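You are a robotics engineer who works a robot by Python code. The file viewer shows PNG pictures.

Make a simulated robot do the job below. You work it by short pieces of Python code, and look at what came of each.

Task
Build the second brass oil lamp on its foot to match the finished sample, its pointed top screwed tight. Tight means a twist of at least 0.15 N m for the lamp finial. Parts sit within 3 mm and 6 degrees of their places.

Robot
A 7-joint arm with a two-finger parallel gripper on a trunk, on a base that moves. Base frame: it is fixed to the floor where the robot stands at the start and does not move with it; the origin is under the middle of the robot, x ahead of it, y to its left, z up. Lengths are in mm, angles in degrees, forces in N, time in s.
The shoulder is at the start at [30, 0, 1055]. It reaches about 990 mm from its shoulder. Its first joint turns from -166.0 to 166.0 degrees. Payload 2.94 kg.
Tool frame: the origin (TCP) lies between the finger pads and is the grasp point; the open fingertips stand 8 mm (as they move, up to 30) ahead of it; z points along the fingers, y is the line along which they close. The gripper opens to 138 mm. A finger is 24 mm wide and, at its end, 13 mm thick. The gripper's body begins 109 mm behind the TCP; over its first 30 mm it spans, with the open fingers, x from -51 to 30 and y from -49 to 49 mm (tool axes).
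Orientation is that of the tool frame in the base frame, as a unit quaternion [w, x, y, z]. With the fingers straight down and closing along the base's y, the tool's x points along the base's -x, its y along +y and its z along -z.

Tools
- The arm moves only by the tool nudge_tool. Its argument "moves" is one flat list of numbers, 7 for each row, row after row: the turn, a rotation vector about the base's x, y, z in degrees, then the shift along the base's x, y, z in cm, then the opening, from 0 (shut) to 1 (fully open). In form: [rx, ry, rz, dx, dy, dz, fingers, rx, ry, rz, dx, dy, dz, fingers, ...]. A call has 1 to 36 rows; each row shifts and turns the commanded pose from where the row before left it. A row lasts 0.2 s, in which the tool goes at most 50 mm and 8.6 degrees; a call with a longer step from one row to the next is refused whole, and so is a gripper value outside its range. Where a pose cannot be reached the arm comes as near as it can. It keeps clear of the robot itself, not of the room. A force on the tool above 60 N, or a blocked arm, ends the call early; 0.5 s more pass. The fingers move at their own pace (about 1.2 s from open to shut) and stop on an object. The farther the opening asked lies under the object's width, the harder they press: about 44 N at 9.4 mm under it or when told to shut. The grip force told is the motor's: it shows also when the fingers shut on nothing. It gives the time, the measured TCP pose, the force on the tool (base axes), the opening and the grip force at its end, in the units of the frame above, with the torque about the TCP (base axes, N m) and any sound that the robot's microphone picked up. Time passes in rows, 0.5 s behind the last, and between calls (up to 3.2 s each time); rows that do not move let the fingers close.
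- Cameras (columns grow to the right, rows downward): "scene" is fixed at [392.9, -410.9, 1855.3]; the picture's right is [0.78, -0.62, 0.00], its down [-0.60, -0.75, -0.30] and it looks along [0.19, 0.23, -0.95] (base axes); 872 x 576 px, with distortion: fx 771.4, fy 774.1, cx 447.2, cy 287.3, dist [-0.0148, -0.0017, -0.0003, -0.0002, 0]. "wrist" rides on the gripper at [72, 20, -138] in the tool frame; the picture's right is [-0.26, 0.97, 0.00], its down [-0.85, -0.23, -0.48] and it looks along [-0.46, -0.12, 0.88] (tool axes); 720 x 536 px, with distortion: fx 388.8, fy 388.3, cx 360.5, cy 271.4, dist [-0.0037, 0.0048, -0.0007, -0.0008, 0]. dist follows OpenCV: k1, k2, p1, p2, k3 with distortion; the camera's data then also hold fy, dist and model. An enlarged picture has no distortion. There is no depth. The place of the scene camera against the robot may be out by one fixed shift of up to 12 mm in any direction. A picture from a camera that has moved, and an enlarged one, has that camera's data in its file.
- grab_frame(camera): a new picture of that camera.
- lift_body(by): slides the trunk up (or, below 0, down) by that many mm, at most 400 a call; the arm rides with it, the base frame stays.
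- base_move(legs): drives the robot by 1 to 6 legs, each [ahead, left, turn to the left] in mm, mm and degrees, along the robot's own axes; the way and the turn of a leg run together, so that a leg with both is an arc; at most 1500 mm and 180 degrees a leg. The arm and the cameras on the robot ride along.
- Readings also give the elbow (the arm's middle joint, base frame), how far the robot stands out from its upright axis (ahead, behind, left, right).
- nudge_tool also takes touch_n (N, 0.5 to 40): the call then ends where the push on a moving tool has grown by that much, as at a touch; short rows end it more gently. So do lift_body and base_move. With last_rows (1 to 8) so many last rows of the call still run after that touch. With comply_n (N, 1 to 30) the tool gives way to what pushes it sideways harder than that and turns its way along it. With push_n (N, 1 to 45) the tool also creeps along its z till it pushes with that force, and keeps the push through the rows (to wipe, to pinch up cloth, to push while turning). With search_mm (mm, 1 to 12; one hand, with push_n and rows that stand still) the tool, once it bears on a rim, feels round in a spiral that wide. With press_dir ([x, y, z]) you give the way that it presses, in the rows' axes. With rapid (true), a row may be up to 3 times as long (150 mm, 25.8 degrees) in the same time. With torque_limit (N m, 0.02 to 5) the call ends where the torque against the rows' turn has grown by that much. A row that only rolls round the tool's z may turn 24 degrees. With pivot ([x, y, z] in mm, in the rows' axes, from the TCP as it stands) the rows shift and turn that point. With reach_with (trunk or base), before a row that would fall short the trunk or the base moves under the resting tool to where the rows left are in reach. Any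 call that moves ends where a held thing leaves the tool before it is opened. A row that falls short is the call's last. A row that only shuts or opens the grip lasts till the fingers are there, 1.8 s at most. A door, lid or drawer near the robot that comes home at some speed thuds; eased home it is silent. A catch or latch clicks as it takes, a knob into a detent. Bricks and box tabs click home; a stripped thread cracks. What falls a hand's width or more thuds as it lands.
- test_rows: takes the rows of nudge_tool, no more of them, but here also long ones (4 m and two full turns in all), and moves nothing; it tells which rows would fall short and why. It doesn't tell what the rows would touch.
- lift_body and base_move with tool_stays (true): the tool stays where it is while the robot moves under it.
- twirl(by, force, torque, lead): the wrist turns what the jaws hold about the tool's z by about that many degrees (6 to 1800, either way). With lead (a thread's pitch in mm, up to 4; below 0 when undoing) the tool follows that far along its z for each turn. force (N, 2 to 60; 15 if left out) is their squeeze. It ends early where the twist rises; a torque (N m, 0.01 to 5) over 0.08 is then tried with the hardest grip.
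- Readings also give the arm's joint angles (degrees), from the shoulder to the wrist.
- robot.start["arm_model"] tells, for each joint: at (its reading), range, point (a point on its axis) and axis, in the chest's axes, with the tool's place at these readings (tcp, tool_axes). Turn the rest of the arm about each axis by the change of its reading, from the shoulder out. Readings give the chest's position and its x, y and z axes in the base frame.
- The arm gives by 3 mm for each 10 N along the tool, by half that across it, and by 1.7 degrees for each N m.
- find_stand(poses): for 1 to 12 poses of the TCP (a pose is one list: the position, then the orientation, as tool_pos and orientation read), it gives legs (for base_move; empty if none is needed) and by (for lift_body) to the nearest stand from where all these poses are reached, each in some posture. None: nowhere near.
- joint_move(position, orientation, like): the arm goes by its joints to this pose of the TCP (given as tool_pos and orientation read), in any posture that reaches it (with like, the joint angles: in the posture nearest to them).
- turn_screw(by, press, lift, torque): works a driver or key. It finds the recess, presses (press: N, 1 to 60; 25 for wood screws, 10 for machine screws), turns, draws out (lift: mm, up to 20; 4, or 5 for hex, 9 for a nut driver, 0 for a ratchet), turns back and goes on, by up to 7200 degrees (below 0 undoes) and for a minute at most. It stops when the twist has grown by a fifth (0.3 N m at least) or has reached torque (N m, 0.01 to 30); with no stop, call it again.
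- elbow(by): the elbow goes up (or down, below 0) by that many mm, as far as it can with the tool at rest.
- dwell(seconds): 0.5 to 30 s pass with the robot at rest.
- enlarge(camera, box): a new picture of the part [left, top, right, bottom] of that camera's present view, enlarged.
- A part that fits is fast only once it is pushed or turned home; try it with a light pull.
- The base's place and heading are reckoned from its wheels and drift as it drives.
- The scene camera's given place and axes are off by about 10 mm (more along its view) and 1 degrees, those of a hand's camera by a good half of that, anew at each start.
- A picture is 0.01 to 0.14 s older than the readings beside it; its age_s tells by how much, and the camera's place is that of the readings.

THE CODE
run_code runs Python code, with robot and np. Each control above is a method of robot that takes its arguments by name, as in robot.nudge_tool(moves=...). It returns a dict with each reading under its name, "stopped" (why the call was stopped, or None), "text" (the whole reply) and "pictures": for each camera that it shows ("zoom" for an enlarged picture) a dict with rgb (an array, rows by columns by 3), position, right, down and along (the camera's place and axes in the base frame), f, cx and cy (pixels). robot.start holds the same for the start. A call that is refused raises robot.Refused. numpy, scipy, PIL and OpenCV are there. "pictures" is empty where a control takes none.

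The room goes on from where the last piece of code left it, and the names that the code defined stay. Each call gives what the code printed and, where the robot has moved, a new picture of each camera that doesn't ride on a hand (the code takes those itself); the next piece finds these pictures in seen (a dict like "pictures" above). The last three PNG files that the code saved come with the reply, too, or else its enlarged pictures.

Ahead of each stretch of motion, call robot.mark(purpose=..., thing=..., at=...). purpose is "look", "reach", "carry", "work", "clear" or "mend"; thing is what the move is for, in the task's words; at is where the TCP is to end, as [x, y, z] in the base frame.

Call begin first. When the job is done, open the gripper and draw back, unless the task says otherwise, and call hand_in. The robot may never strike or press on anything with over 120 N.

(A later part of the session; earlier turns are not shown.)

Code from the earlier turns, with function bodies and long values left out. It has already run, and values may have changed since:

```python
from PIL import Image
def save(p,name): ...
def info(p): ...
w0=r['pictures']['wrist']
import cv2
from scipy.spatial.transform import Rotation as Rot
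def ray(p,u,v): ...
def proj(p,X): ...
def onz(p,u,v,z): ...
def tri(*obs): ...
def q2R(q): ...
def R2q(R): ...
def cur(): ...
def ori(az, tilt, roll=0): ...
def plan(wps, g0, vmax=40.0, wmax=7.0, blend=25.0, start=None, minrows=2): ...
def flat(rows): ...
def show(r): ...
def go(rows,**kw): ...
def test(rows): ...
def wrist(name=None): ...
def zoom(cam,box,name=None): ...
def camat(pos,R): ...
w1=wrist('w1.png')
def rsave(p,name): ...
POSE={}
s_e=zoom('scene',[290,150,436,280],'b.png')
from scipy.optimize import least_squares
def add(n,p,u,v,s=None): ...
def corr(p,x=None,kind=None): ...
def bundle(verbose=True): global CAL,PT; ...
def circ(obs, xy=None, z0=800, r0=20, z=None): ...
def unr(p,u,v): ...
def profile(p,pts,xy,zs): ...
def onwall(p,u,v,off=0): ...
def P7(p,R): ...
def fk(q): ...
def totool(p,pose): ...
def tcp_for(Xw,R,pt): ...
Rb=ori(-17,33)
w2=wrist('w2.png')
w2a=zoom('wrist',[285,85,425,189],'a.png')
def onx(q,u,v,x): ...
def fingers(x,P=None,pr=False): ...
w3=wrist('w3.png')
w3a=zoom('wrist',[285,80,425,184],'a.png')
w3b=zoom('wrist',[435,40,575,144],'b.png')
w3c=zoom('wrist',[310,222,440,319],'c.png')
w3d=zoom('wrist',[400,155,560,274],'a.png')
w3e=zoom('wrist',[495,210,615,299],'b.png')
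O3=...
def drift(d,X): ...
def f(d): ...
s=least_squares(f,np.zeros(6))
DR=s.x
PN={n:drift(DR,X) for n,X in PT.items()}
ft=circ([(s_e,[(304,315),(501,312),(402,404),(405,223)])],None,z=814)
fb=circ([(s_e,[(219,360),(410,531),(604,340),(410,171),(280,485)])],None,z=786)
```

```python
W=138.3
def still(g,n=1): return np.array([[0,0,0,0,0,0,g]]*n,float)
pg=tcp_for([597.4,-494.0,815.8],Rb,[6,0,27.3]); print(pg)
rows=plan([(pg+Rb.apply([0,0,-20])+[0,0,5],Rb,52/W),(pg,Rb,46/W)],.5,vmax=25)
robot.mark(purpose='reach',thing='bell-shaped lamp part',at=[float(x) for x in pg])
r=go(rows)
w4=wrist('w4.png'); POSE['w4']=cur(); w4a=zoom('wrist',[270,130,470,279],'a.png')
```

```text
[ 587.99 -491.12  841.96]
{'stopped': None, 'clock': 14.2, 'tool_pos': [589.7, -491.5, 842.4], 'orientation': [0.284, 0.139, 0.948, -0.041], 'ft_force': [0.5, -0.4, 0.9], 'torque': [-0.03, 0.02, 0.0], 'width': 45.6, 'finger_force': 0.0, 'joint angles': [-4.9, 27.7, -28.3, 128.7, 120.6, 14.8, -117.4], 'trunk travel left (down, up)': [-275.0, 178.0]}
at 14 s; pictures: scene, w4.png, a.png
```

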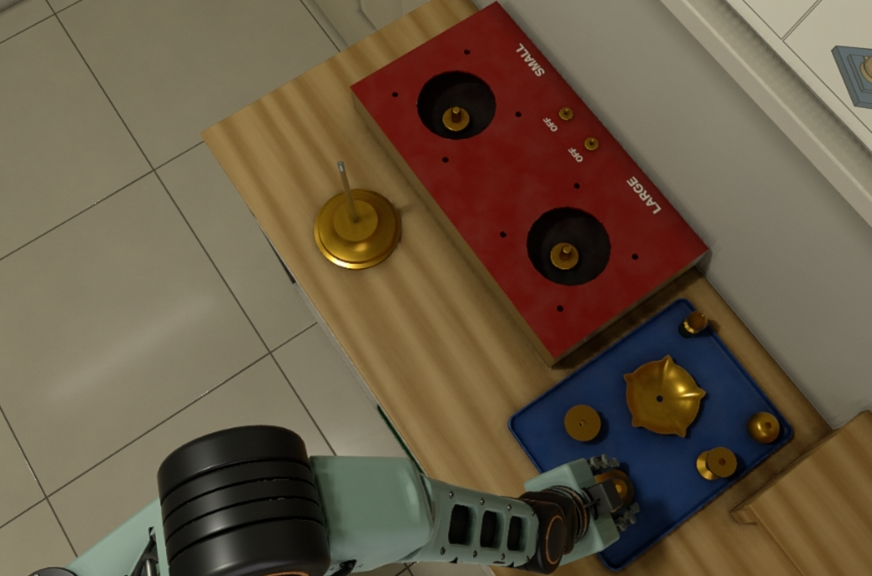

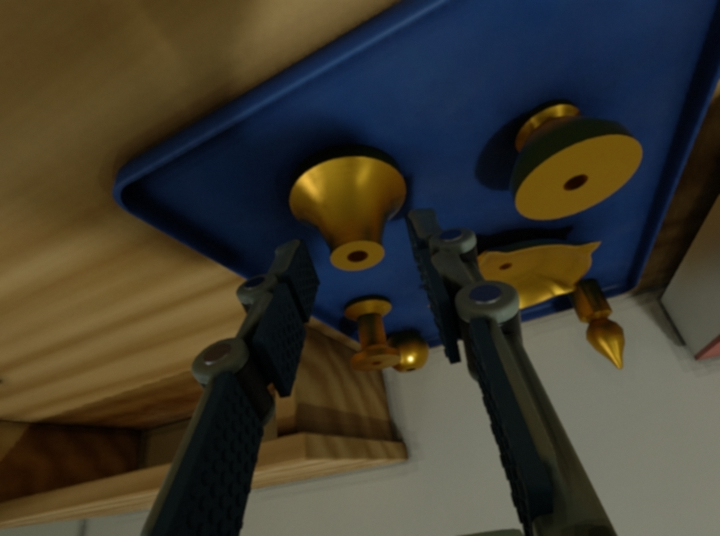

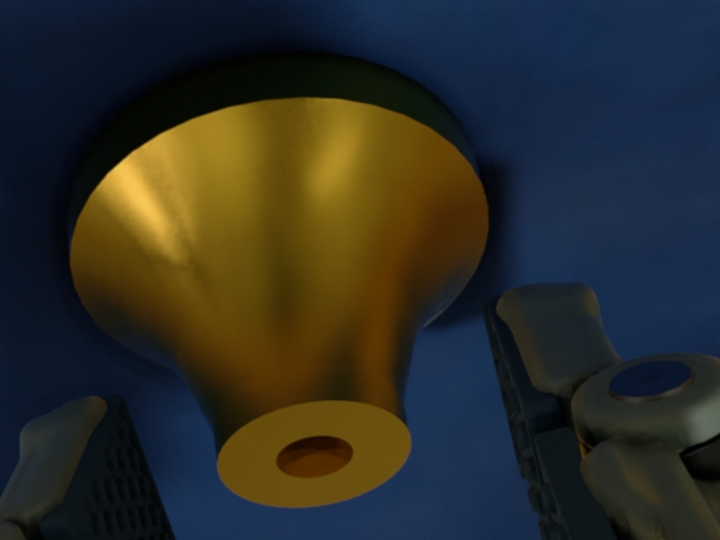

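```python
w4b=zoom('wrist',[490,95,670,229],'a.png'); w4c=zoom('wrist',[320,290,440,379],'b.png'); w4e=zoom('wrist',[490,235,680,376],'c.png')
```

```text
at 14 s; pictures: a.png, b.png, c.png
```

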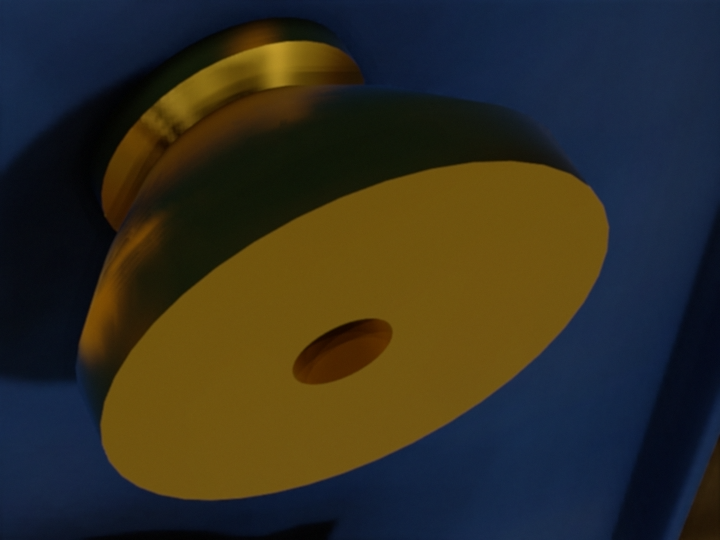

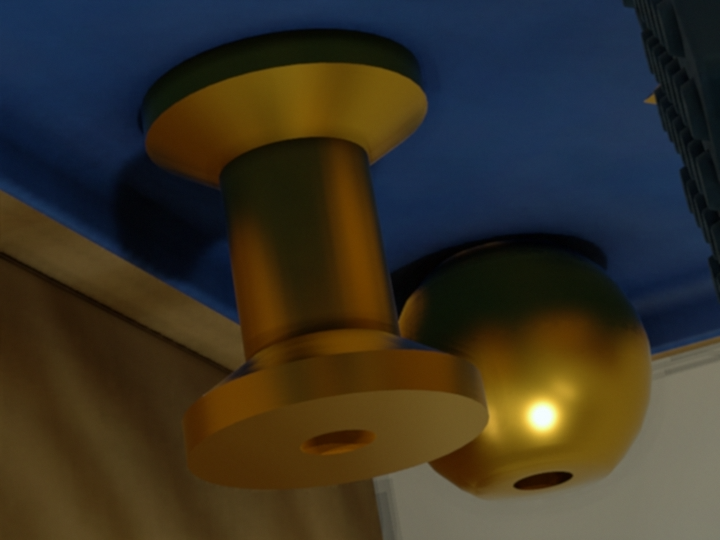

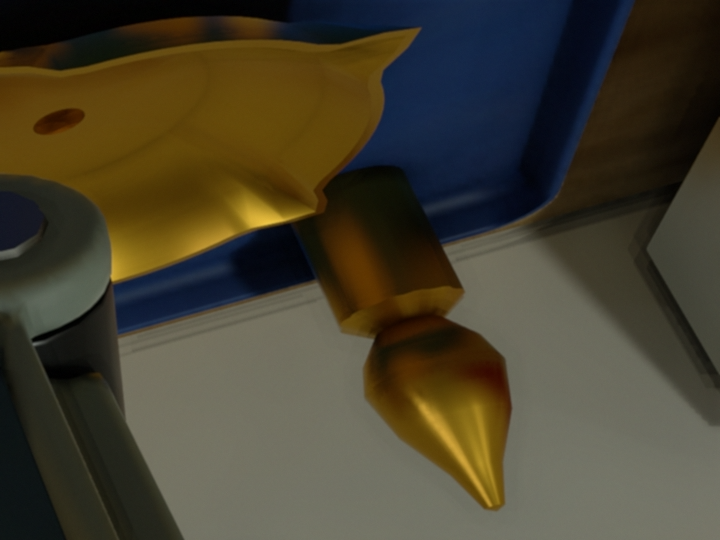

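```python
for o in O3: add(*o)
for o in [('bell',w4a,315,456.5),('cup',w4b,342.5,351),('spool',w4c,338.5,442),('ball',w4c,543.5,480.5),('C',w4c,643,101),('dish',w4e,59,121),('E',w4e,421,28),('A',w4e,324,212),('fin',w4e,493,507)]: add(*o)
bundle()
t,R=cur(); print('bell top in tool',R.inv().apply(PT['bell']-t))
B=PT['bell'][:2]
print('top',circ([(w4a,[(217,467),(411,442),(335,400),(295,508),(260,416),(370,492)])],B,824))
print('skirt top',circ([(w4a,[(70,262),(489,213),(303,97),(160,135),(430,125)])],B,792))
print('skirt bot',circ([(w4a,[(300,53),(160,95),(420,85)])],B,785,28,z=785))
```

```text
cost 24.280673759146286 cal [-2.13  7.65  5.93  1.09 -0.41 -0.15  1.69 -1.82  1.11  0.68 -0.32 -0.06] 
sd [5.68 6.01 2.32 0.32 0.31 0.14 0.38 0.68 0.9  0.09 0.09 0.06]
A [ 774.99 -405.77  809.17] [1.34 0.59 1.13] [[-0.2, -0.5], [0.6, 0.1], [0.1, -0.2], [-0.0, -0.7], [-0.6, 0.6]]
B [ 778.74 -475.3   809.07] [1.38 0.63 1.14] [[-0.5, -0.9], [-0.6, 0.6], [-0.5, -0.2]]
C [ 713.66 -501.02  809.  ] [1.22 0.62 1.11] [[0.4, 0.8], [-1.1, -0.6], [-0.5, -0.1], [0.6, 0.1], [0.3, 0.0], [0.6, 0.1]]
D [ 669.39 -446.91  808.9 ] [1.11 0.53 1.12] [[0.5, 1.4], [-1.3, -0.8], [0.8, -0.4], [0.5, 0.0], [-0.2, 0.6]]
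E [ 707.24 -388.06  809.11] [1.16 0.53 1.11] [[0.1, 0.1], [-0.2, 0.3], [-0.6, 0.1], [0.8, 0.2], [-0.1, -0.4]]
ball [ 807.02 -557.34  822.98] [1.45 0.76 1.13] [[0.7, -0.3], [-0.1, -0.6], [-0.0, 0.2], [-0.7, -0.1], [-0.6, 0.1]]
bell [ 595.93 -493.25  826.89] [1.02 0.55 1.08] [[1.2, 0.1], [-0.7, 0.9], [-0.9, -0.5], [-0.2, 0.0], [-0.3, 0.3], [0.4, -0.4]]
cup [ 617.63 -402.19  820.8 ] [1.02 0.46 1.09] [[-0.4, 0.9], [0.2, 0.3], [-0.0, -0.5], [0.8, 0.2], [-0.4, -0.0]]
dish [ 728.88 -443.41  793.11] [1.29 0.57 1.17] [[0.3, -0.3], [0.4, 0.1], [0.1, -0.0], [-0.1, -0.1], [-0.4, -0.2], [-0.1, 0.2]]
fin [ 829.81 -395.84  860.67] [1.41 0.62 1.08] [[0.3, 0.2], [0.9, 0.9], [-0.1, -0.2], [0.4, -0.3]]
h1 [ 686.65 -270.14  857.61] [1.3  0.65 1.52] [[-0.1, 0.1], [0.2, 0.4]]
h2 [ 694.59 -140.09  857.63] [1.43 0.86 1.53] [[-0.1, -0.1], [-0.2, 0.1]]
h3 [ 823.48 -148.42  857.68] [1.71 0.91 1.53] [[-0.1, -0.3], [-0.8, -0.4]]
jet [ 755.02 -209.05  842.94] [1.53 0.78 1.83] [[0.0, 0.1], [0.2, -0.0]]
spool [ 722.32 -551.42  834.73] [1.22 0.68 1.06] [[1.4, -0.2], [-0.3, -0.0], [-0.3, -0.5], [-0.2, 0.3], [-0.4, 0.5], [-0.0, -0.1]]
bell top in tool [ 3.12  0.09 16.52]
top [ 595.93 -493.25  827.67   24.01    0.35]
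skirt top [ 595.93 -493.25  795.94   55.84    0.46]
skirt bot [ 595.93 -493.25  785.     49.94    1.3 ]
at 14 s; pictures: none, as the robot has not moved
```

```python
d=R.apply([1.8,0,-3.3])
rows=np.array([[0,0,0,*(d/10),34/W],[0,0,0,0,0,0,19.5/W],[0,0,0,0,0,0,19.5/W]])
r=go(rows)
POSE['w5']=cur(); w5a=zoom('wrist',[270,130,470,279],'a.png')
```

```text
{'stopped': None, 'clock': 15.4, 'tool_pos': [586.3, -489.6, 847.0], 'orientation': [0.284, 0.142, 0.947, -0.043], 'ft_force': [-2.3, 0.1, 5.7], 'torque': [-0.06, -0.03, -0.01], 'width': 24.5, 'finger_force': 22.0, 'joint angles': [-5.9, 26.8, -29.0, 129.6, 121.4, 14.4, -117.8], 'trunk travel left (down, up)': [-275.0, 178.0]}
at 15 s; pictures: scene, a.png
```

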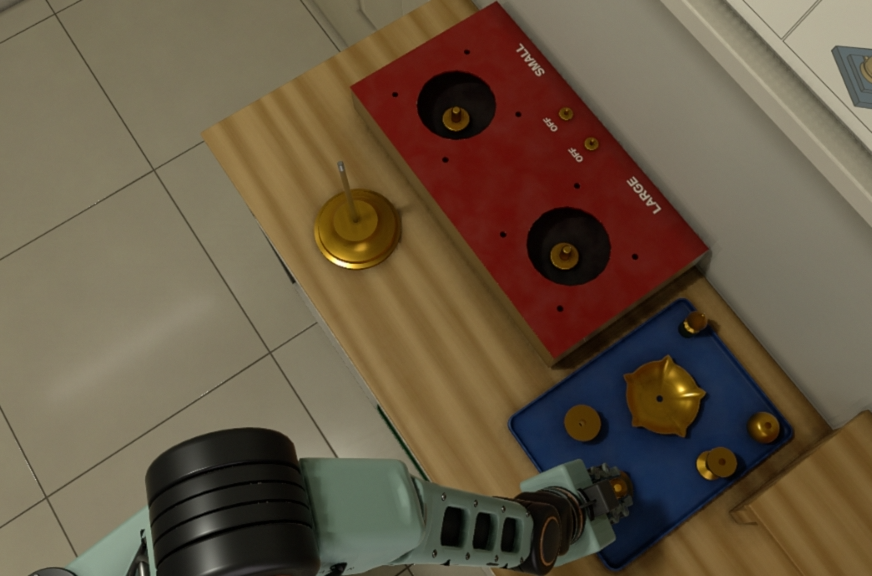

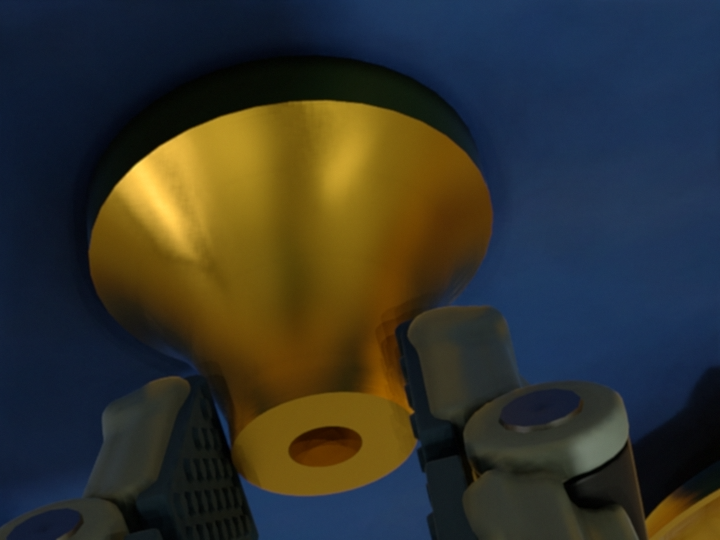

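```python
t,R=cur()
hb=R.inv().apply(PT['bell']-t); print('held top in tool',hb, proj(totool(corr(w5a),POSE['w5']),hb))
Rr=ori(15,33)
ROD=np.array([554.,22.,998.])
pH=tcp_for(ROD+[0,0,39.5+28],Rr,hb); print(pH)
pA=pH+[-5,-75,5]
g=19.5/W
rows=plan([(t+[0,0,70],R,g),(np.array([560,-300,1060.]),ori(-3,33),g),(pA,Rr,g)],g,vmax=42,blend=50); test(rows)
robot.mark(purpose='carry',thing='bell-shaped lamp part',at=[float(x) for x in pH-[0,0,213]])
r=go(rows)
w6=wrist('w6.png'); POSE['w6']=cur(); w6a=zoom('wrist',[270,130,470,279],'a.png')
```

```text
held top in tool [ 2.49 -0.65 22.45] [[318.9  452.84]]
[ 544.04   20.   1085.68]
16 rows: every row is in reach
{'stopped': 'stopped in row 2: the held thing left the tool; the commanded pose is now the measured one', 'clock': 16.3, 'tool_pos': [585.6, -491.8, 861.6], 'orientation': [0.283, 0.141, 0.948, -0.041], 'ft_force': [-1.0, -0.1, -0.8], 'torque': [-0.01, -0.04, 0.01], 'width': 18.9, 'finger_force': 0.0, 'joint angles': [-1.9, 23.5, -24.5, 129.2, 113.9, 11.0, -112.1], 'trunk travel left (down, up)': [-275.0, 178.0]}
at 16 s; pictures: scene, w6.png, a.png
```

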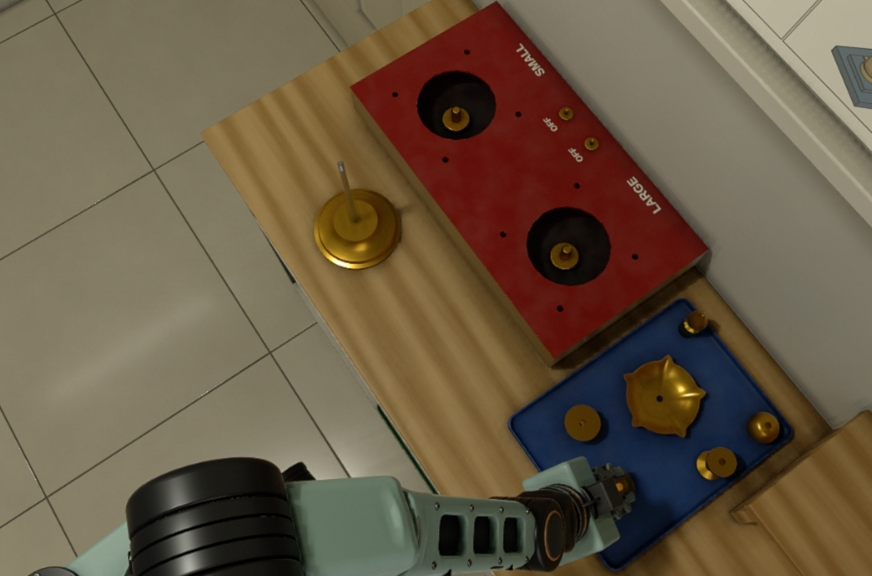

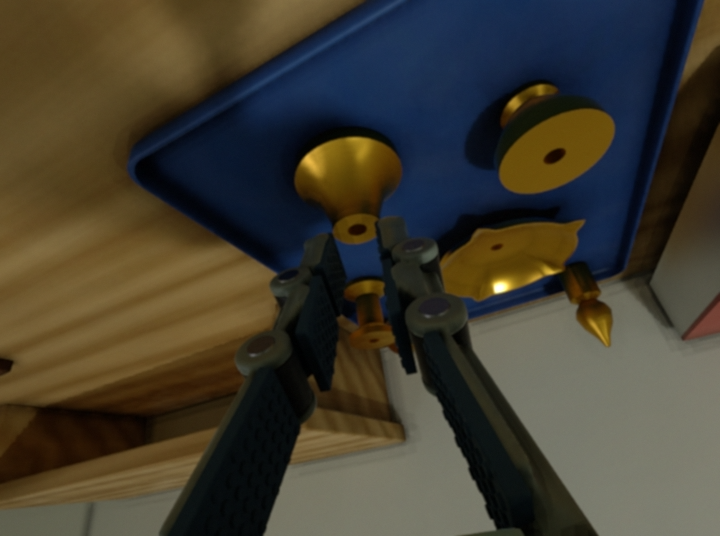

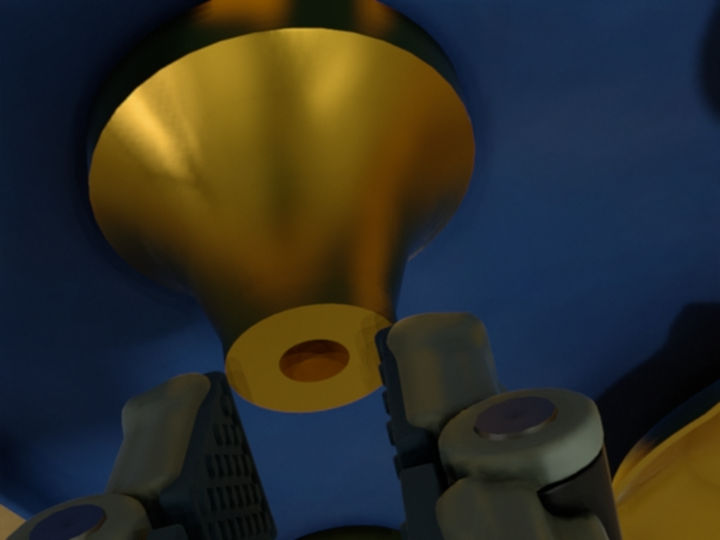

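```python
print(onz(corr(w6a),314,360,826.9), onz(corr(w5a),325,446,826.9), PT['bell'])
print(circ([(w6a,[(89,182),(475,150),(310,27),(180,62),(420,60),(110,110)])],None,z=795.5))
print(circ([(w5a,[(89,255),(493,216),(315,100),(180,135),(430,130),(115,187)])],None,z=795.5))
print('skirt bot',[circ([(w4a,[(300,53),(160,95),(420,85)])],B,785,28,z=z) for z in (786,787,788,789)])
print('skirt bot',[circ([(w2a,[(305,10),(180,46),(440,42)])],B,785,28,z=z) for z in (786,787,788,789)])
q=totool(corr(w5a),POSE['w5']); print('pad corners gripping',onx(q,204,376,11.5),onx(q,395,330,11.5))
q=totool(corr(w6a),POSE['w6']); print('pad corners 18.9',onx(q,224,373,11.5),onx(q,375,337,11.5))
q=totool(corr(w4a),POSE['w4']); print('pad corners 45.6',onx(q,122,397,11.5),onx(q,484,307,11.5))
print(cur()[0], POSE['w5'][0])
```

```text
[ 596.65 -492.55  826.9 ] [ 595.06 -491.85  826.9 ] [ 595.93 -493.25  826.89]
[ 597.11 -492.85  795.5    54.89    0.61]
[ 595.19 -491.95  795.5    55.1     0.35]
skirt bot [array([ 595.93, -493.25,  786.  ,   51.35,    1.06]), array([ 595.93, -493.25,  787.  ,   52.79,    0.99]), array([ 595.93, -493.25,  788.  ,   54.25,    0.92]), array([ 595.93, -493.25,  789.  ,   55.74,    0.85])]
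skirt bot [array([ 595.93, -493.25,  786.  ,   53.44,    0.28]), array([ 595.93, -493.25,  787.  ,   54.6 ,    0.24]), array([ 595.93, -493.25,  788.  ,   55.77,    0.27]), array([ 595.93, -493.25,  789.  ,   56.95,    0.31])]
pad corners gripping [ 11.5  -14.11  35.3 ] [11.5  11.96 34.33]
pad corners 18.9 [11.5  -9.34 34.44] [11.5  10.97 33.59]
pad corners 45.6 [ 11.5  -23.21  29.03] [11.5  24.5  28.28]
[ 585.6 -491.8  861.6] [ 586.3 -489.6  847. ]
at 16 s; pictures: none, as the robot has not moved
```

```python
for k,p in (('w0',w0),('w1',w1),('w2',w2),('w3',w3),('w4',w4),('w4',w4a),('w5',w5a),('w6',w6),('w6',w6a)):
    c=totool(p,POSE[k]); print(k,np.round(c['position'],2),np.round(c['along']*1000,1),np.round(c['right']*1000,1),p['age_s'])
r=robot.test_rows(moves=flat(still(g))); print(r.keys())
w6n=wrist(); print(w6['position'],w6n['position'])
```

```text
w0 [  72.81   19.75 -139.32] [-459.1 -124.9  879.5] [-260.6  965.4    1. ] 0.027
w1 [  71.7    19.11 -138.13] [-459.1 -125.1  879.6] [-261.9  965.2    0.6] 0.015
w2 [  72.63   19.25 -138.72] [-460.1 -121.9  879.5] [-261.4  965.2   -2.9] 0.041
w3 [  72.78   18.94 -137.16] [-461.5 -123.   878.6] [-260.6  965.5   -1.7] 0.044
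w4 [  72.18   19.62 -139.64] [-458.4 -123.3  880.1] [-261.2  965.4   -0.8] 0.03
w4 [  72.18   19.62 -139.64] [-458.4 -123.3  880.1] [-261.2  965.4   -0.8] 0.03
w5 [  74.53   18.94 -139.1 ] [-459.6 -124.2  879.5] [-261.7  965.2   -0.4] 0.025
w6 [  73.91   20.75 -137.18] [-460.1 -125.5  879. ] [-261.8  965.1    0.8] 0.018
w6 [  73.91   20.75 -137.18] [-460.1 -125.5  879. ] [-261.8  965.1    0.8] 0.018
dict_keys(['stopped', 'text', 'every row is in reach', 'pictures'])
[ 460.5 -432.3  935.9] [ 460.5 -432.3  935.9]
at 16 s; pictures: scene
```

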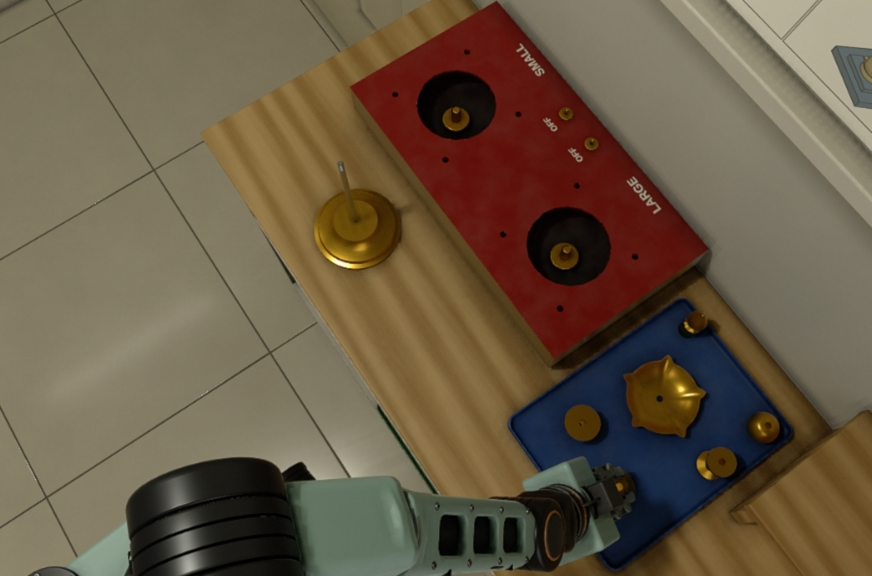

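```python
CP=np.array([72.3,19.55,-138.3]); al=-CP/np.linalg.norm(CP); rt=np.array([-CP[1],CP[0],0]);rt/=np.linalg.norm(rt); CM=np.stack([rt,np.cross(al,rt),al],1)
def pose_of(p):
    M=np.stack([p['right'],p['down'],p['along']],1); R=Rot.from_matrix(M@CM.T)
    return np.array(p['position'])-R.apply(CP),R
def cur(): return pose_of(robot.grab_frame(camera='wrist')['pictures']['wrist'])
def intool(p,x=None): return totool(corr(p,x,'w'),pose_of(p))
for k,p in (('w0',w0),('w1',w1),('w2',w2),('w3',w3),('w4',w4),('w5',w5a),('w6',w6)):
    print(k,POSE[k][0],pose_of(p)[0]); POSE[k]=pose_of(p)
bundle(); fingers(CAL,pr=True)
q=intool(w5a); print('pad corners gripping',onx(q,204,376,11.5),onx(q,395,330,11.5))
q=intool(w6a); print('pad corners 18.9',onx(q,224,373,11.5),onx(q,375,337,11.5))
q=intool(w4a); print('pad corners 45.6',onx(q,122,397,11.5),onx(q,484,307,11.5))
print('caps',onx(intool(w4a),651,379,12.4),onx(intool(w5a),541,410,12.4),onx(intool(w6a),516,416,12.4))
print(onz(corr(w6a),314,360,PT['bell'][2]), onz(corr(w5a),325,446,PT['bell'][2]), PT['bell'])
t5,R5=POSE['w5']; print('top in tool at failed grip',R5.inv().apply(PT['bell']-t5))
```

```text
w0 [ 221.9 -276.5 1098.4] [ 221.36 -276.39 1099.42]
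w1 [ 381.9 -531.   990.6] [ 381.82 -531.75  990.78]
w2 [ 563.7 -485.7  919.6] [ 563.3  -485.5   919.79]
w3 [ 565.2 -487.4  920.5] [ 565.47 -487.9   919.54]
w4 [ 589.7 -491.5  842.4] [ 589.06 -491.08  843.37]
w5 [ 586.3 -489.6  847. ] [ 583.91 -489.49  846.42]
w6 [ 585.6 -491.8  861.6] [ 585.21 -490.62  859.86]
cost 23.598695525861768 cal [-1.8   8.27  5.75  1.1  -0.39 -0.12  1.11 -1.43  1.37  0.67 -0.34 -0.01] 
sd [5.67 6.06 2.31 0.32 0.31 0.14 0.37 0.68 0.89 0.09 0.09 0.06]
A [ 775.1  -406.71  809.47] [1.34 0.58 1.12] [[-0.2, -0.5], [0.6, 0.2], [0.1, -0.2], [-0.0, -0.8], [-0.7, 0.5]]
B [ 778.82 -476.22  809.36] [1.38 0.63 1.13] [[-0.5, -1.0], [-0.6, 0.6], [-0.5, -0.3]]
C [ 713.7  -501.91  809.25] [1.22 0.61 1.1 ] [[0.3, 0.8], [-1.2, -0.6], [-0.5, -0.1], [0.6, 0.2], [0.3, 0.0], [0.7, 0.1]]
D [ 669.47 -447.76  809.15] [1.11 0.52 1.11] [[0.4, 1.4], [-1.2, -0.8], [0.8, -0.2], [0.5, -0.0], [-0.2, 0.6]]
E [ 707.37 -388.95  809.39] [1.16 0.52 1.11] [[0.1, 0.1], [-0.1, 0.3], [-0.6, 0.1], [0.8, 0.1], [-0.1, -0.4]]
ball [ 807.02 -558.3   823.26] [1.44 0.76 1.12] [[0.7, -0.5], [-0.1, -0.6], [-0.0, 0.2], [-0.7, -0.0], [-0.5, 0.2]]
bell [ 596.03 -494.08  827.03] [1.02 0.54 1.07] [[1.1, 0.0], [-0.5, 1.0], [-0.8, -0.5], [-0.2, 0.0], [-0.3, 0.3], [0.4, -0.4]]
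cup [ 617.77 -403.02  821.02] [1.02 0.45 1.09] [[-0.3, 0.9], [0.2, 0.2], [-0.0, -0.5], [0.8, 0.2], [-0.4, -0.0]]
dish [ 728.98 -444.3   793.38] [1.29 0.56 1.16] [[0.3, -0.3], [0.3, 0.2], [0.0, -0.1], [-0.0, -0.1], [-0.3, -0.2], [-0.1, 0.2]]
fin [ 829.88 -396.83  861.01] [1.41 0.61 1.08] [[0.3, 0.2], [0.9, 0.9], [-0.1, -0.2], [0.4, -0.3]]
h1 [ 686.84 -271.06  857.91] [1.3  0.64 1.52] [[-0.1, 0.1], [0.3, 0.4]]
h2 [ 694.88 -141.05  857.94] [1.43 0.85 1.53] [[-0.1, -0.0], [-0.1, 0.1]]
h3 [ 823.75 -149.46  857.98] [1.71 0.9  1.53] [[-0.1, -0.3], [-0.7, -0.4]]
jet [ 755.25 -210.03  843.25] [1.53 0.78 1.82] [[0.1, 0.1], [0.2, -0.0]]
spool [ 722.34 -552.33  834.96] [1.22 0.67 1.05] [[1.3, -0.2], [-0.2, -0.2], [-0.2, -0.4], [-0.2, 0.3], [-0.4, 0.5], [-0.0, -0.1]]
13.798660965607679 [[ 13.8  -83.36 -30.99]
 [ 13.8   83.28 -31.16]
 [ 13.8  -48.73 -11.21]
 [ 13.8   48.8  -10.92]] [[ 11.5  -70.86   7.66]
 [ 11.5   70.47   7.67]
 [-11.5  -69.96   5.8 ]
 [-11.5   69.65   5.56]
 [ 11.5  -35.73  27.35]
 [-11.5  -35.24  25.86]
 [ 11.5   35.34  28.13]] [np.float64(-0.13210847907525175), np.float64(0.12448748159091139), np.float64(0.28393318311119725), np.float64(-0.4816583849488154), np.float64(-0.5523852937466766), np.float64(0.5875007579413477)]
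pad corners gripping [ 11.5  -12.84  29.08] [11.5  12.17 28.15]
pad corners 18.9 [ 11.5  -10.12  28.34] [11.5   9.58 27.49]
pad corners 45.6 [ 11.5  -23.87  29.04] [11.5  23.49 28.27]
caps [12.4  37.47 -5.96] [12.4  26.13 -6.92] [12.4  23.57 -6.9 ]
[ 596.77 -493.36  827.03] [ 595.18 -492.67  827.03] [ 596.03 -494.08  827.03]
top in tool at failed grip [-0.13 -0.83 23.31]
at 16 s; pictures: none, as the robot has not moved
```

```python
pg=tcp_for([596.4,-493.7,790.3],Rb,[9.5,0,28.5]); print(pg,cur()[0])
robot.mark(purpose='mend',thing='bell-shaped lamp part',at=[float(x) for x in pg])
rows=plan([(pg,Rb,72/W)],72/W,vmax=12)
rows=np.vstack([still(60/W),rows])
r=go(rows,touch_n=4)
w7a=zoom('wrist',[250,150,490,329],'a.png'); t,R=cur(); print(t,R.inv().apply(PT['bell']-t), t+R.apply([12,0,28.5]))
```

```text
[ 589.18 -491.49  819.38] [ 585.21 -490.62  859.86]
{'stopped': None, 'clock': 19.0, 'tool_pos': [589.4, -491.3, 819.5], 'orientation': [0.282, 0.14, 0.948, -0.041], 'ft_force': [0.1, -1.1, 0.5], 'torque': [0.01, 0.02, -0.01], 'width': 72.2, 'finger_force': 0.0, 'joint angles': [-8.5, 32.5, -32.2, 128.8, 126.3, 19.0, -120.6], 'trunk travel left (down, up)': [-275.0, 178.0]}
[ 589.62 -490.12  820.33] [-9.77 -1.92 -1.62] [ 594.93 -491.7   789.91]
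at 19 s; pictures: scene, a.png
```

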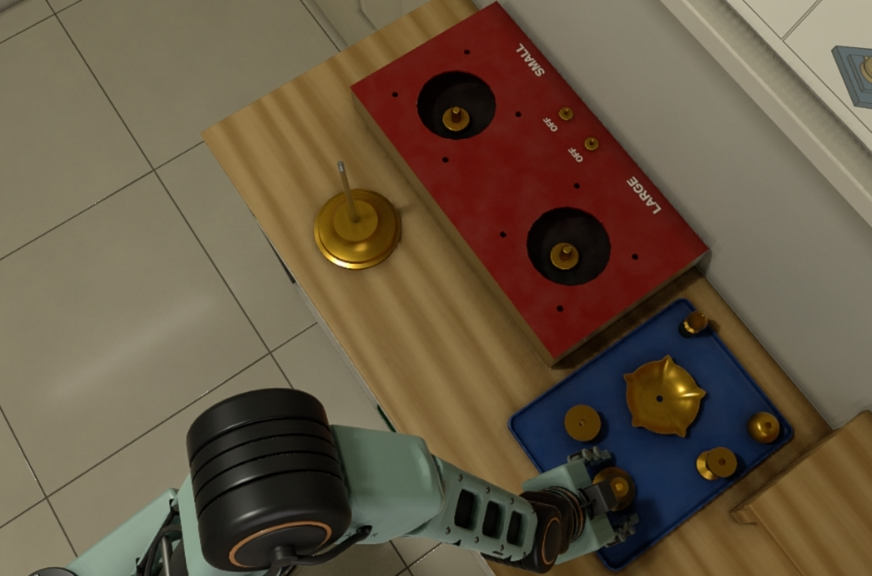

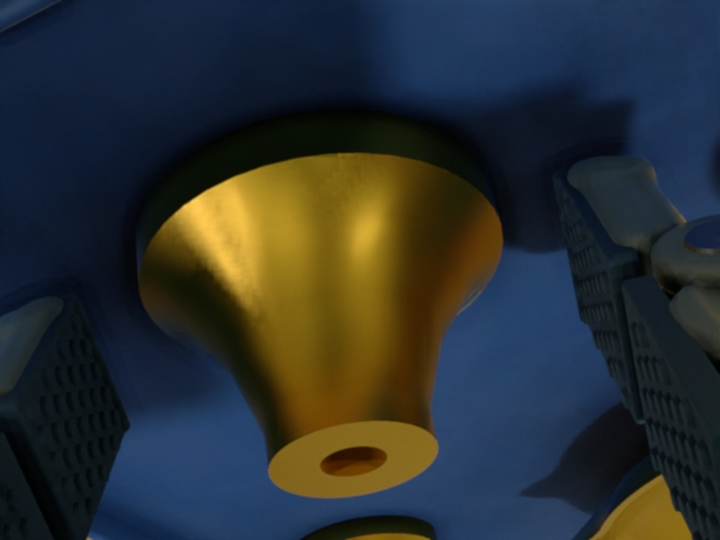

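```python
def edgepts(p,c,ax,r,n=72,half=6,arc=None,minstep=8):
    # refine the outline of a circle (centre c, axis ax, radius r) in the tool frame of picture p
    q=intool(p); ax=np.array(ax)/np.linalg.norm(ax); e1=np.cross([0,1,0],ax); e1/=np.linalg.norm(e1); e2=np.cross(ax,e1)
    if e1@(q['position']-c)<0: e1=-e1
    im=cv2.GaussianBlur(np.array(p['rgb']).astype(np.float32),(0,0),1.0); out=[]
    for a in (np.linspace(0,360,n,endpoint=False) if arc is None else np.linspace(*arc,n)):
        f=lambda a: proj(q,c+r*(np.cos(np.radians(a))*e1+np.sin(np.radians(a))*e2))[0]
        u=f(a); tg=f(a+1)-f(a-1); nn=np.array([tg[1],-tg[0]])/np.linalg.norm(tg)
        s=np.arange(-half,half+.01,.25); xy=(u+s[:,None]*nn).astype(np.float32)
        if xy.min()<1 or xy[:,0].max()>718 or xy[:,1].max()>538: continue
        v=cv2.remap(im,xy[:,0][None],xy[:,1][None],cv2.INTER_CUBIC)[0]; gmag=np.linalg.norm(v[4:]-v[:-4],axis=1); i=gmag.argmax()
        if gmag[i]>minstep/2 and 0<i<len(gmag)-1: out.append(xy[i+2])
    return np.array(out,float)
def fitpart(p,circles,c0,ax0,fixax=True):
    # circles: list of (offset along axis, radius, points); returns centre (offset 0) and axis in the tool frame
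    q=intool(p); RY=[(h,r,np.array([ray(q,*u)[1] for u in pts])) for h,r,pts in circles]; o=q['position']
    def un(x): return x[:3],(Rot.from_rotvec(np.radians([x[3],x[4],0])).apply(ax0))
    def f(x):
        c,ax=un(x); out=[]
        for h,r,D in RY:
            cc=c+h*ax; X=o+D*(((cc-o)@ax)/(D@ax))[:,None]; V=X-cc; Y=cc+V/np.linalg.norm(V,axis=1)[:,None]*r
            T=np.cross(ax,V); N=np.cross(T,D); N/=np.linalg.norm(N,axis=1)[:,None]; N*=np.sign((N*V).sum(1))[:,None]
            out+=list(((X-Y)*N).sum(1)/.08)
        return np.r_[out,x[3:]/(.01 if fixax else 3)]
    s=least_squares(f,np.r_[c0,0,0],loss='soft_l1'); c,ax=un(s.x)
    return c,ax,float(np.sqrt(np.mean((s.fun[:-2]*.08)**2)))
def overlay(p,circles,name):
    im=np.array(p['rgb']).astype('uint8').copy()
    for h,r,pts in circles:
        for u in pts: cv2.circle(im,(int(round(u[0])),int(round(u[1]))),1,(255,0,0),-1)
    Image.fromarray(im).save(name)
def upin(p): return pose_of(p)[1].inv().apply([0,0,1])
def refine(p,spec,c,ax,fixax=True,name=None,halves=(14,5)):
    for half in halves:
        C=[(h,r,edgepts(p,c+h*ax,ax,r,arc=arc,half=half)) for h,r,arc in spec]; C=[k for k in C if len(k[2])]
        c,ax,e=fitpart(p,C,c,ax,fixax)
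    if name: overlay(p,C,name)
    return c,ax,e
BELL=[(0,12,None),(-32,28,(-95,95))]
for p in (w2a,w3a,w4a,w5a,w6a,w7a):
    t_,R_=pose_of(p); c,ax,e=refine(p,BELL,R_.inv().apply(PT['bell']-t_),upin(p),name='a.png'); print(c,t_+R_.apply(c),round(e,3))
cb=c; 
for h in (32,40): print(h,cb-h*ax)
print('pad corner above the bell base',(np.array([12,0,28.5])-(cb-40*ax))@ax)
```

```text
[21.41  0.18 98.35] [ 597.41 -495.04  825.57] 0.04
[24.47  2.12 97.34] [ 597.45 -494.71  824.62] 0.042
[ 1.73 -0.81 18.45] [ 597.15 -494.31  827.  ] 0.045
[-0.24 -0.04 25.04] [ 597.26 -493.64  825.65] 0.1
[ 6.32  0.14 38.44] [ 600.38 -495.03  824.25] 0.096
[-12.79  -0.07   1.7 ] [ 600.73 -493.58  825.9 ] 0.063
32 [ 4.71 -0.11 28.49]
40 [ 9.09 -0.12 35.19]
pad corner above the bell base 4.009328108794343
at 19 s; pictures: a.png
```

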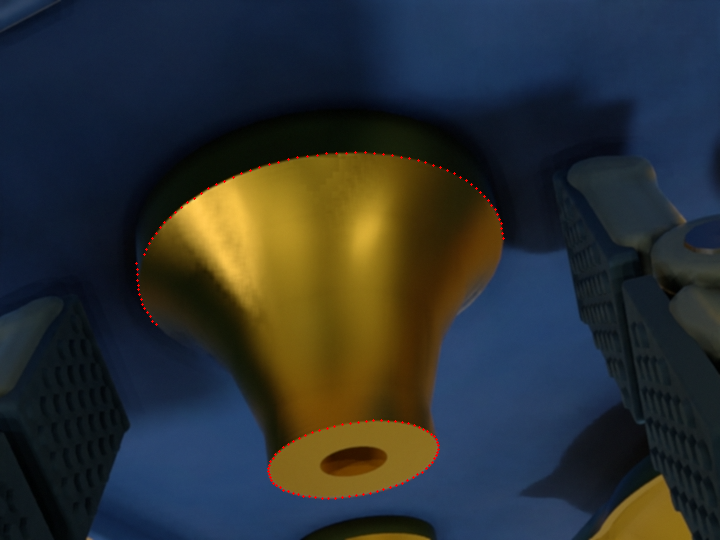

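```python
d=R.apply([-1.7,0,4.0]); print(d)
r=go(np.array([[0,0,0,*(d/20),66/W],[0,0,0,*(d/20),62/W]]),touch_n=4)
print(r['ft_force'])
if r['stopped'] is None and r['ft_force'][2]<3:
    g=47/W; r=go(still(g,2))
w8a=zoom('wrist',[250,150,490,329]); c,ax,e=refine(w8a,[(0,12,None),(-32,28,(-70,70))],cb-[-1.7,0,4],upin(w8a),name='a.png'); print(c,ax,e,'corner above base',(np.array([12,0,28.5])-(c-40*ax))@ax)
```

```text
[ 3.46 -1.05 -2.42]
{'stopped': None, 'clock': 19.9, 'tool_pos': [593.0, -492.5, 817.2], 'orientation': [0.283, 0.141, 0.948, -0.041], 'ft_force': [0.3, 0.8, -0.1], 'torque': [0.01, 0.01, 0.01], 'width': 62.5, 'finger_force': 0.0, 'joint angles': [-8.2, 33.1, -32.0, 128.1, 126.2, 19.1, -120.2], 'trunk travel left (down, up)': [-275.0, 178.0]}
[0.3, 0.8, -0.1]
{'stopped': None, 'clock': 20.9, 'tool_pos': [593.1, -491.4, 819.1], 'orientation': [0.282, 0.141, 0.948, -0.045], 'ft_force': [-0.8, 1.1, 3.1], 'torque': [-0.15, 0.08, -0.06], 'width': 55.1, 'finger_force': 34.0, 'joint angles': [-8.7, 32.9, -32.2, 128.2, 126.5, 18.7, -120.4], 'trunk travel left (down, up)': [-275.0, 178.0]}
[-11.03  -1.02  -0.86] [-0.55 -0.   -0.84] 0.1168950012940503 corner above base 2.8170107191207054
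at 21 s; pictures: scene, a.png
```

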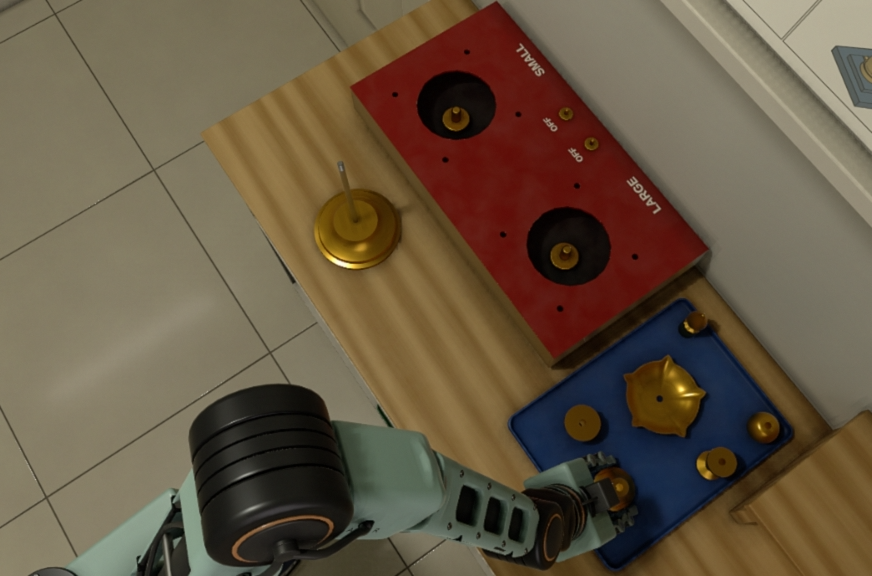

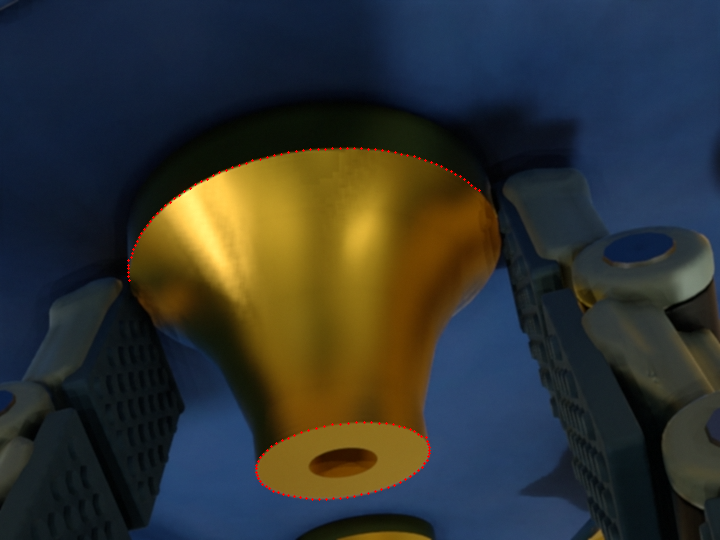

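```python
robot.mark(purpose='carry',thing='bell-shaped lamp part',at=[548.,20.,845.])
r=go(np.array([[0,0,0,0,0,z,g] for z in (.2,.5,.9,.9)]))
w9a=zoom('wrist',[250,150,490,329]); c9,ax9,e=refine(w9a,[(0,12,None),(-32,28,(-70,70))],c,upin(w9a),fixax=False,name='a.png'); print(c9,ax9,upin(w9a),e)
```

```text
{'stopped': 'stopped in row 4: the held thing left the tool; the commanded pose is now the measured one', 'clock': 22.1, 'tool_pos': [594.0, -494.0, 832.0], 'orientation': [0.278, 0.14, 0.949, -0.046], 'ft_force': [0.3, 0.4, 0.4], 'torque': [0.02, 0.0, 0.0], 'width': 56.7, 'finger_force': 1.2, 'joint angles': [-6.5, 29.8, -29.7, 127.7, 120.6, 15.1, -116.2], 'trunk travel left (down, up)': [-275.0, 178.0]}
[-12.98  -0.01   5.03] [-0.52  0.06 -0.85] [-0.54 -0.01 -0.84] 0.34949640685155414
at 22 s; pictures: scene, a.png
```

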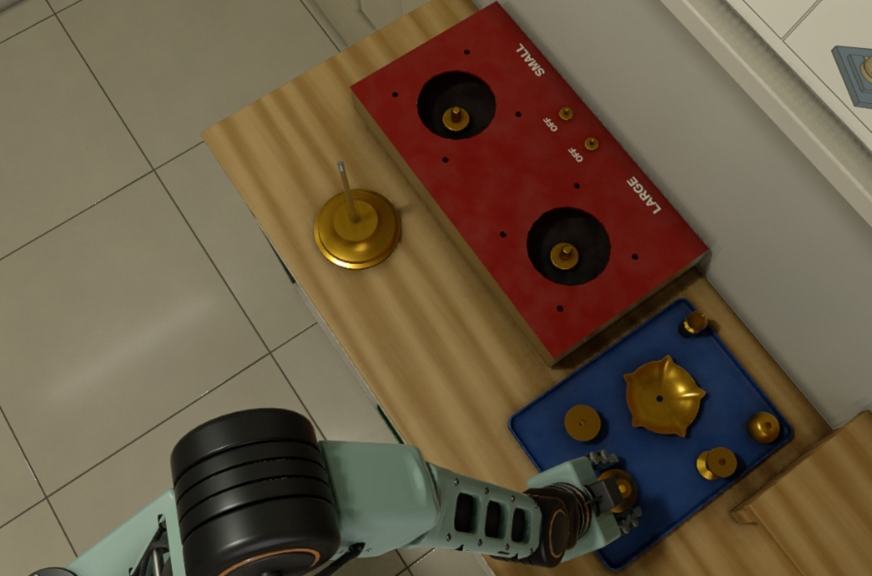

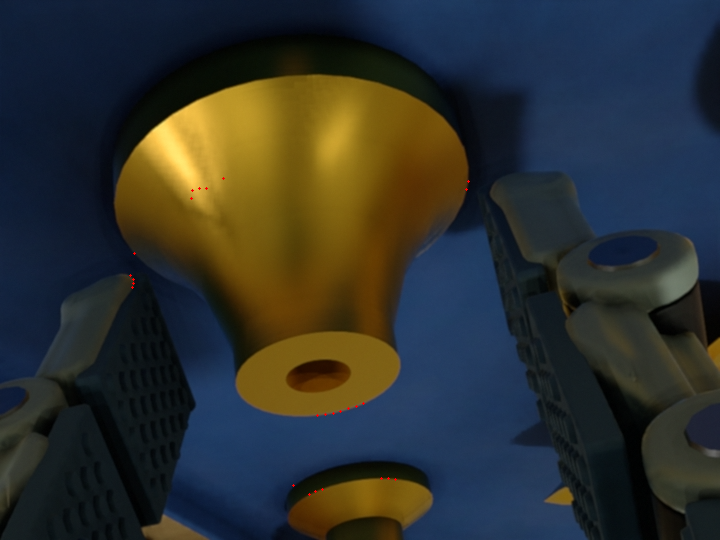

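```python
def bright(p,k=2.2,gam=.7): return np.clip(255*(np.array(p['rgb']).astype(float)/255*k)**gam,0,255).astype('uint8')
def drawcirc(im,p,c,ax,r,col):
    q=intool(p); e1=np.cross([0,1,0],ax); e1/=np.linalg.norm(e1); e2=np.cross(ax,e1)
    for a in np.radians(np.arange(0,360,4)):
        u=proj(q,c+r*(np.cos(a)*e1+np.sin(a)*e2))[0]; cv2.circle(im,(int(round(u[0])),int(round(u[1]))),1,col,-1)
im=bright(w8a); drawcirc(im,w8a,c-32*ax,ax,28,(255,0,0)); drawcirc(im,w8a,c-40*ax,ax,28,(0,255,0))
q=intool(w8a)
for y in (-27.6,27.6):
    for X in ([12,y,28.5],[-12,y,28.5],[12,y,-8],[-12,y,-8]): u=proj(q,X)[0]; cv2.circle(im,(int(u[0]),int(u[1])),3,(255,0,255),-1)
Image.fromarray(im).resize((1440,1080),Image.BICUBIC).save('a.png')
w9=wrist(); Image.fromarray(bright(w9)).resize((1440,1072),Image.BICUBIC).save('b.png')
Image.fromarray(bright(w9a)).resize((1440,1080),Image.BICUBIC).save('c.png')
```

```text
at 22 s; pictures: a.png, b.png, c.png
```

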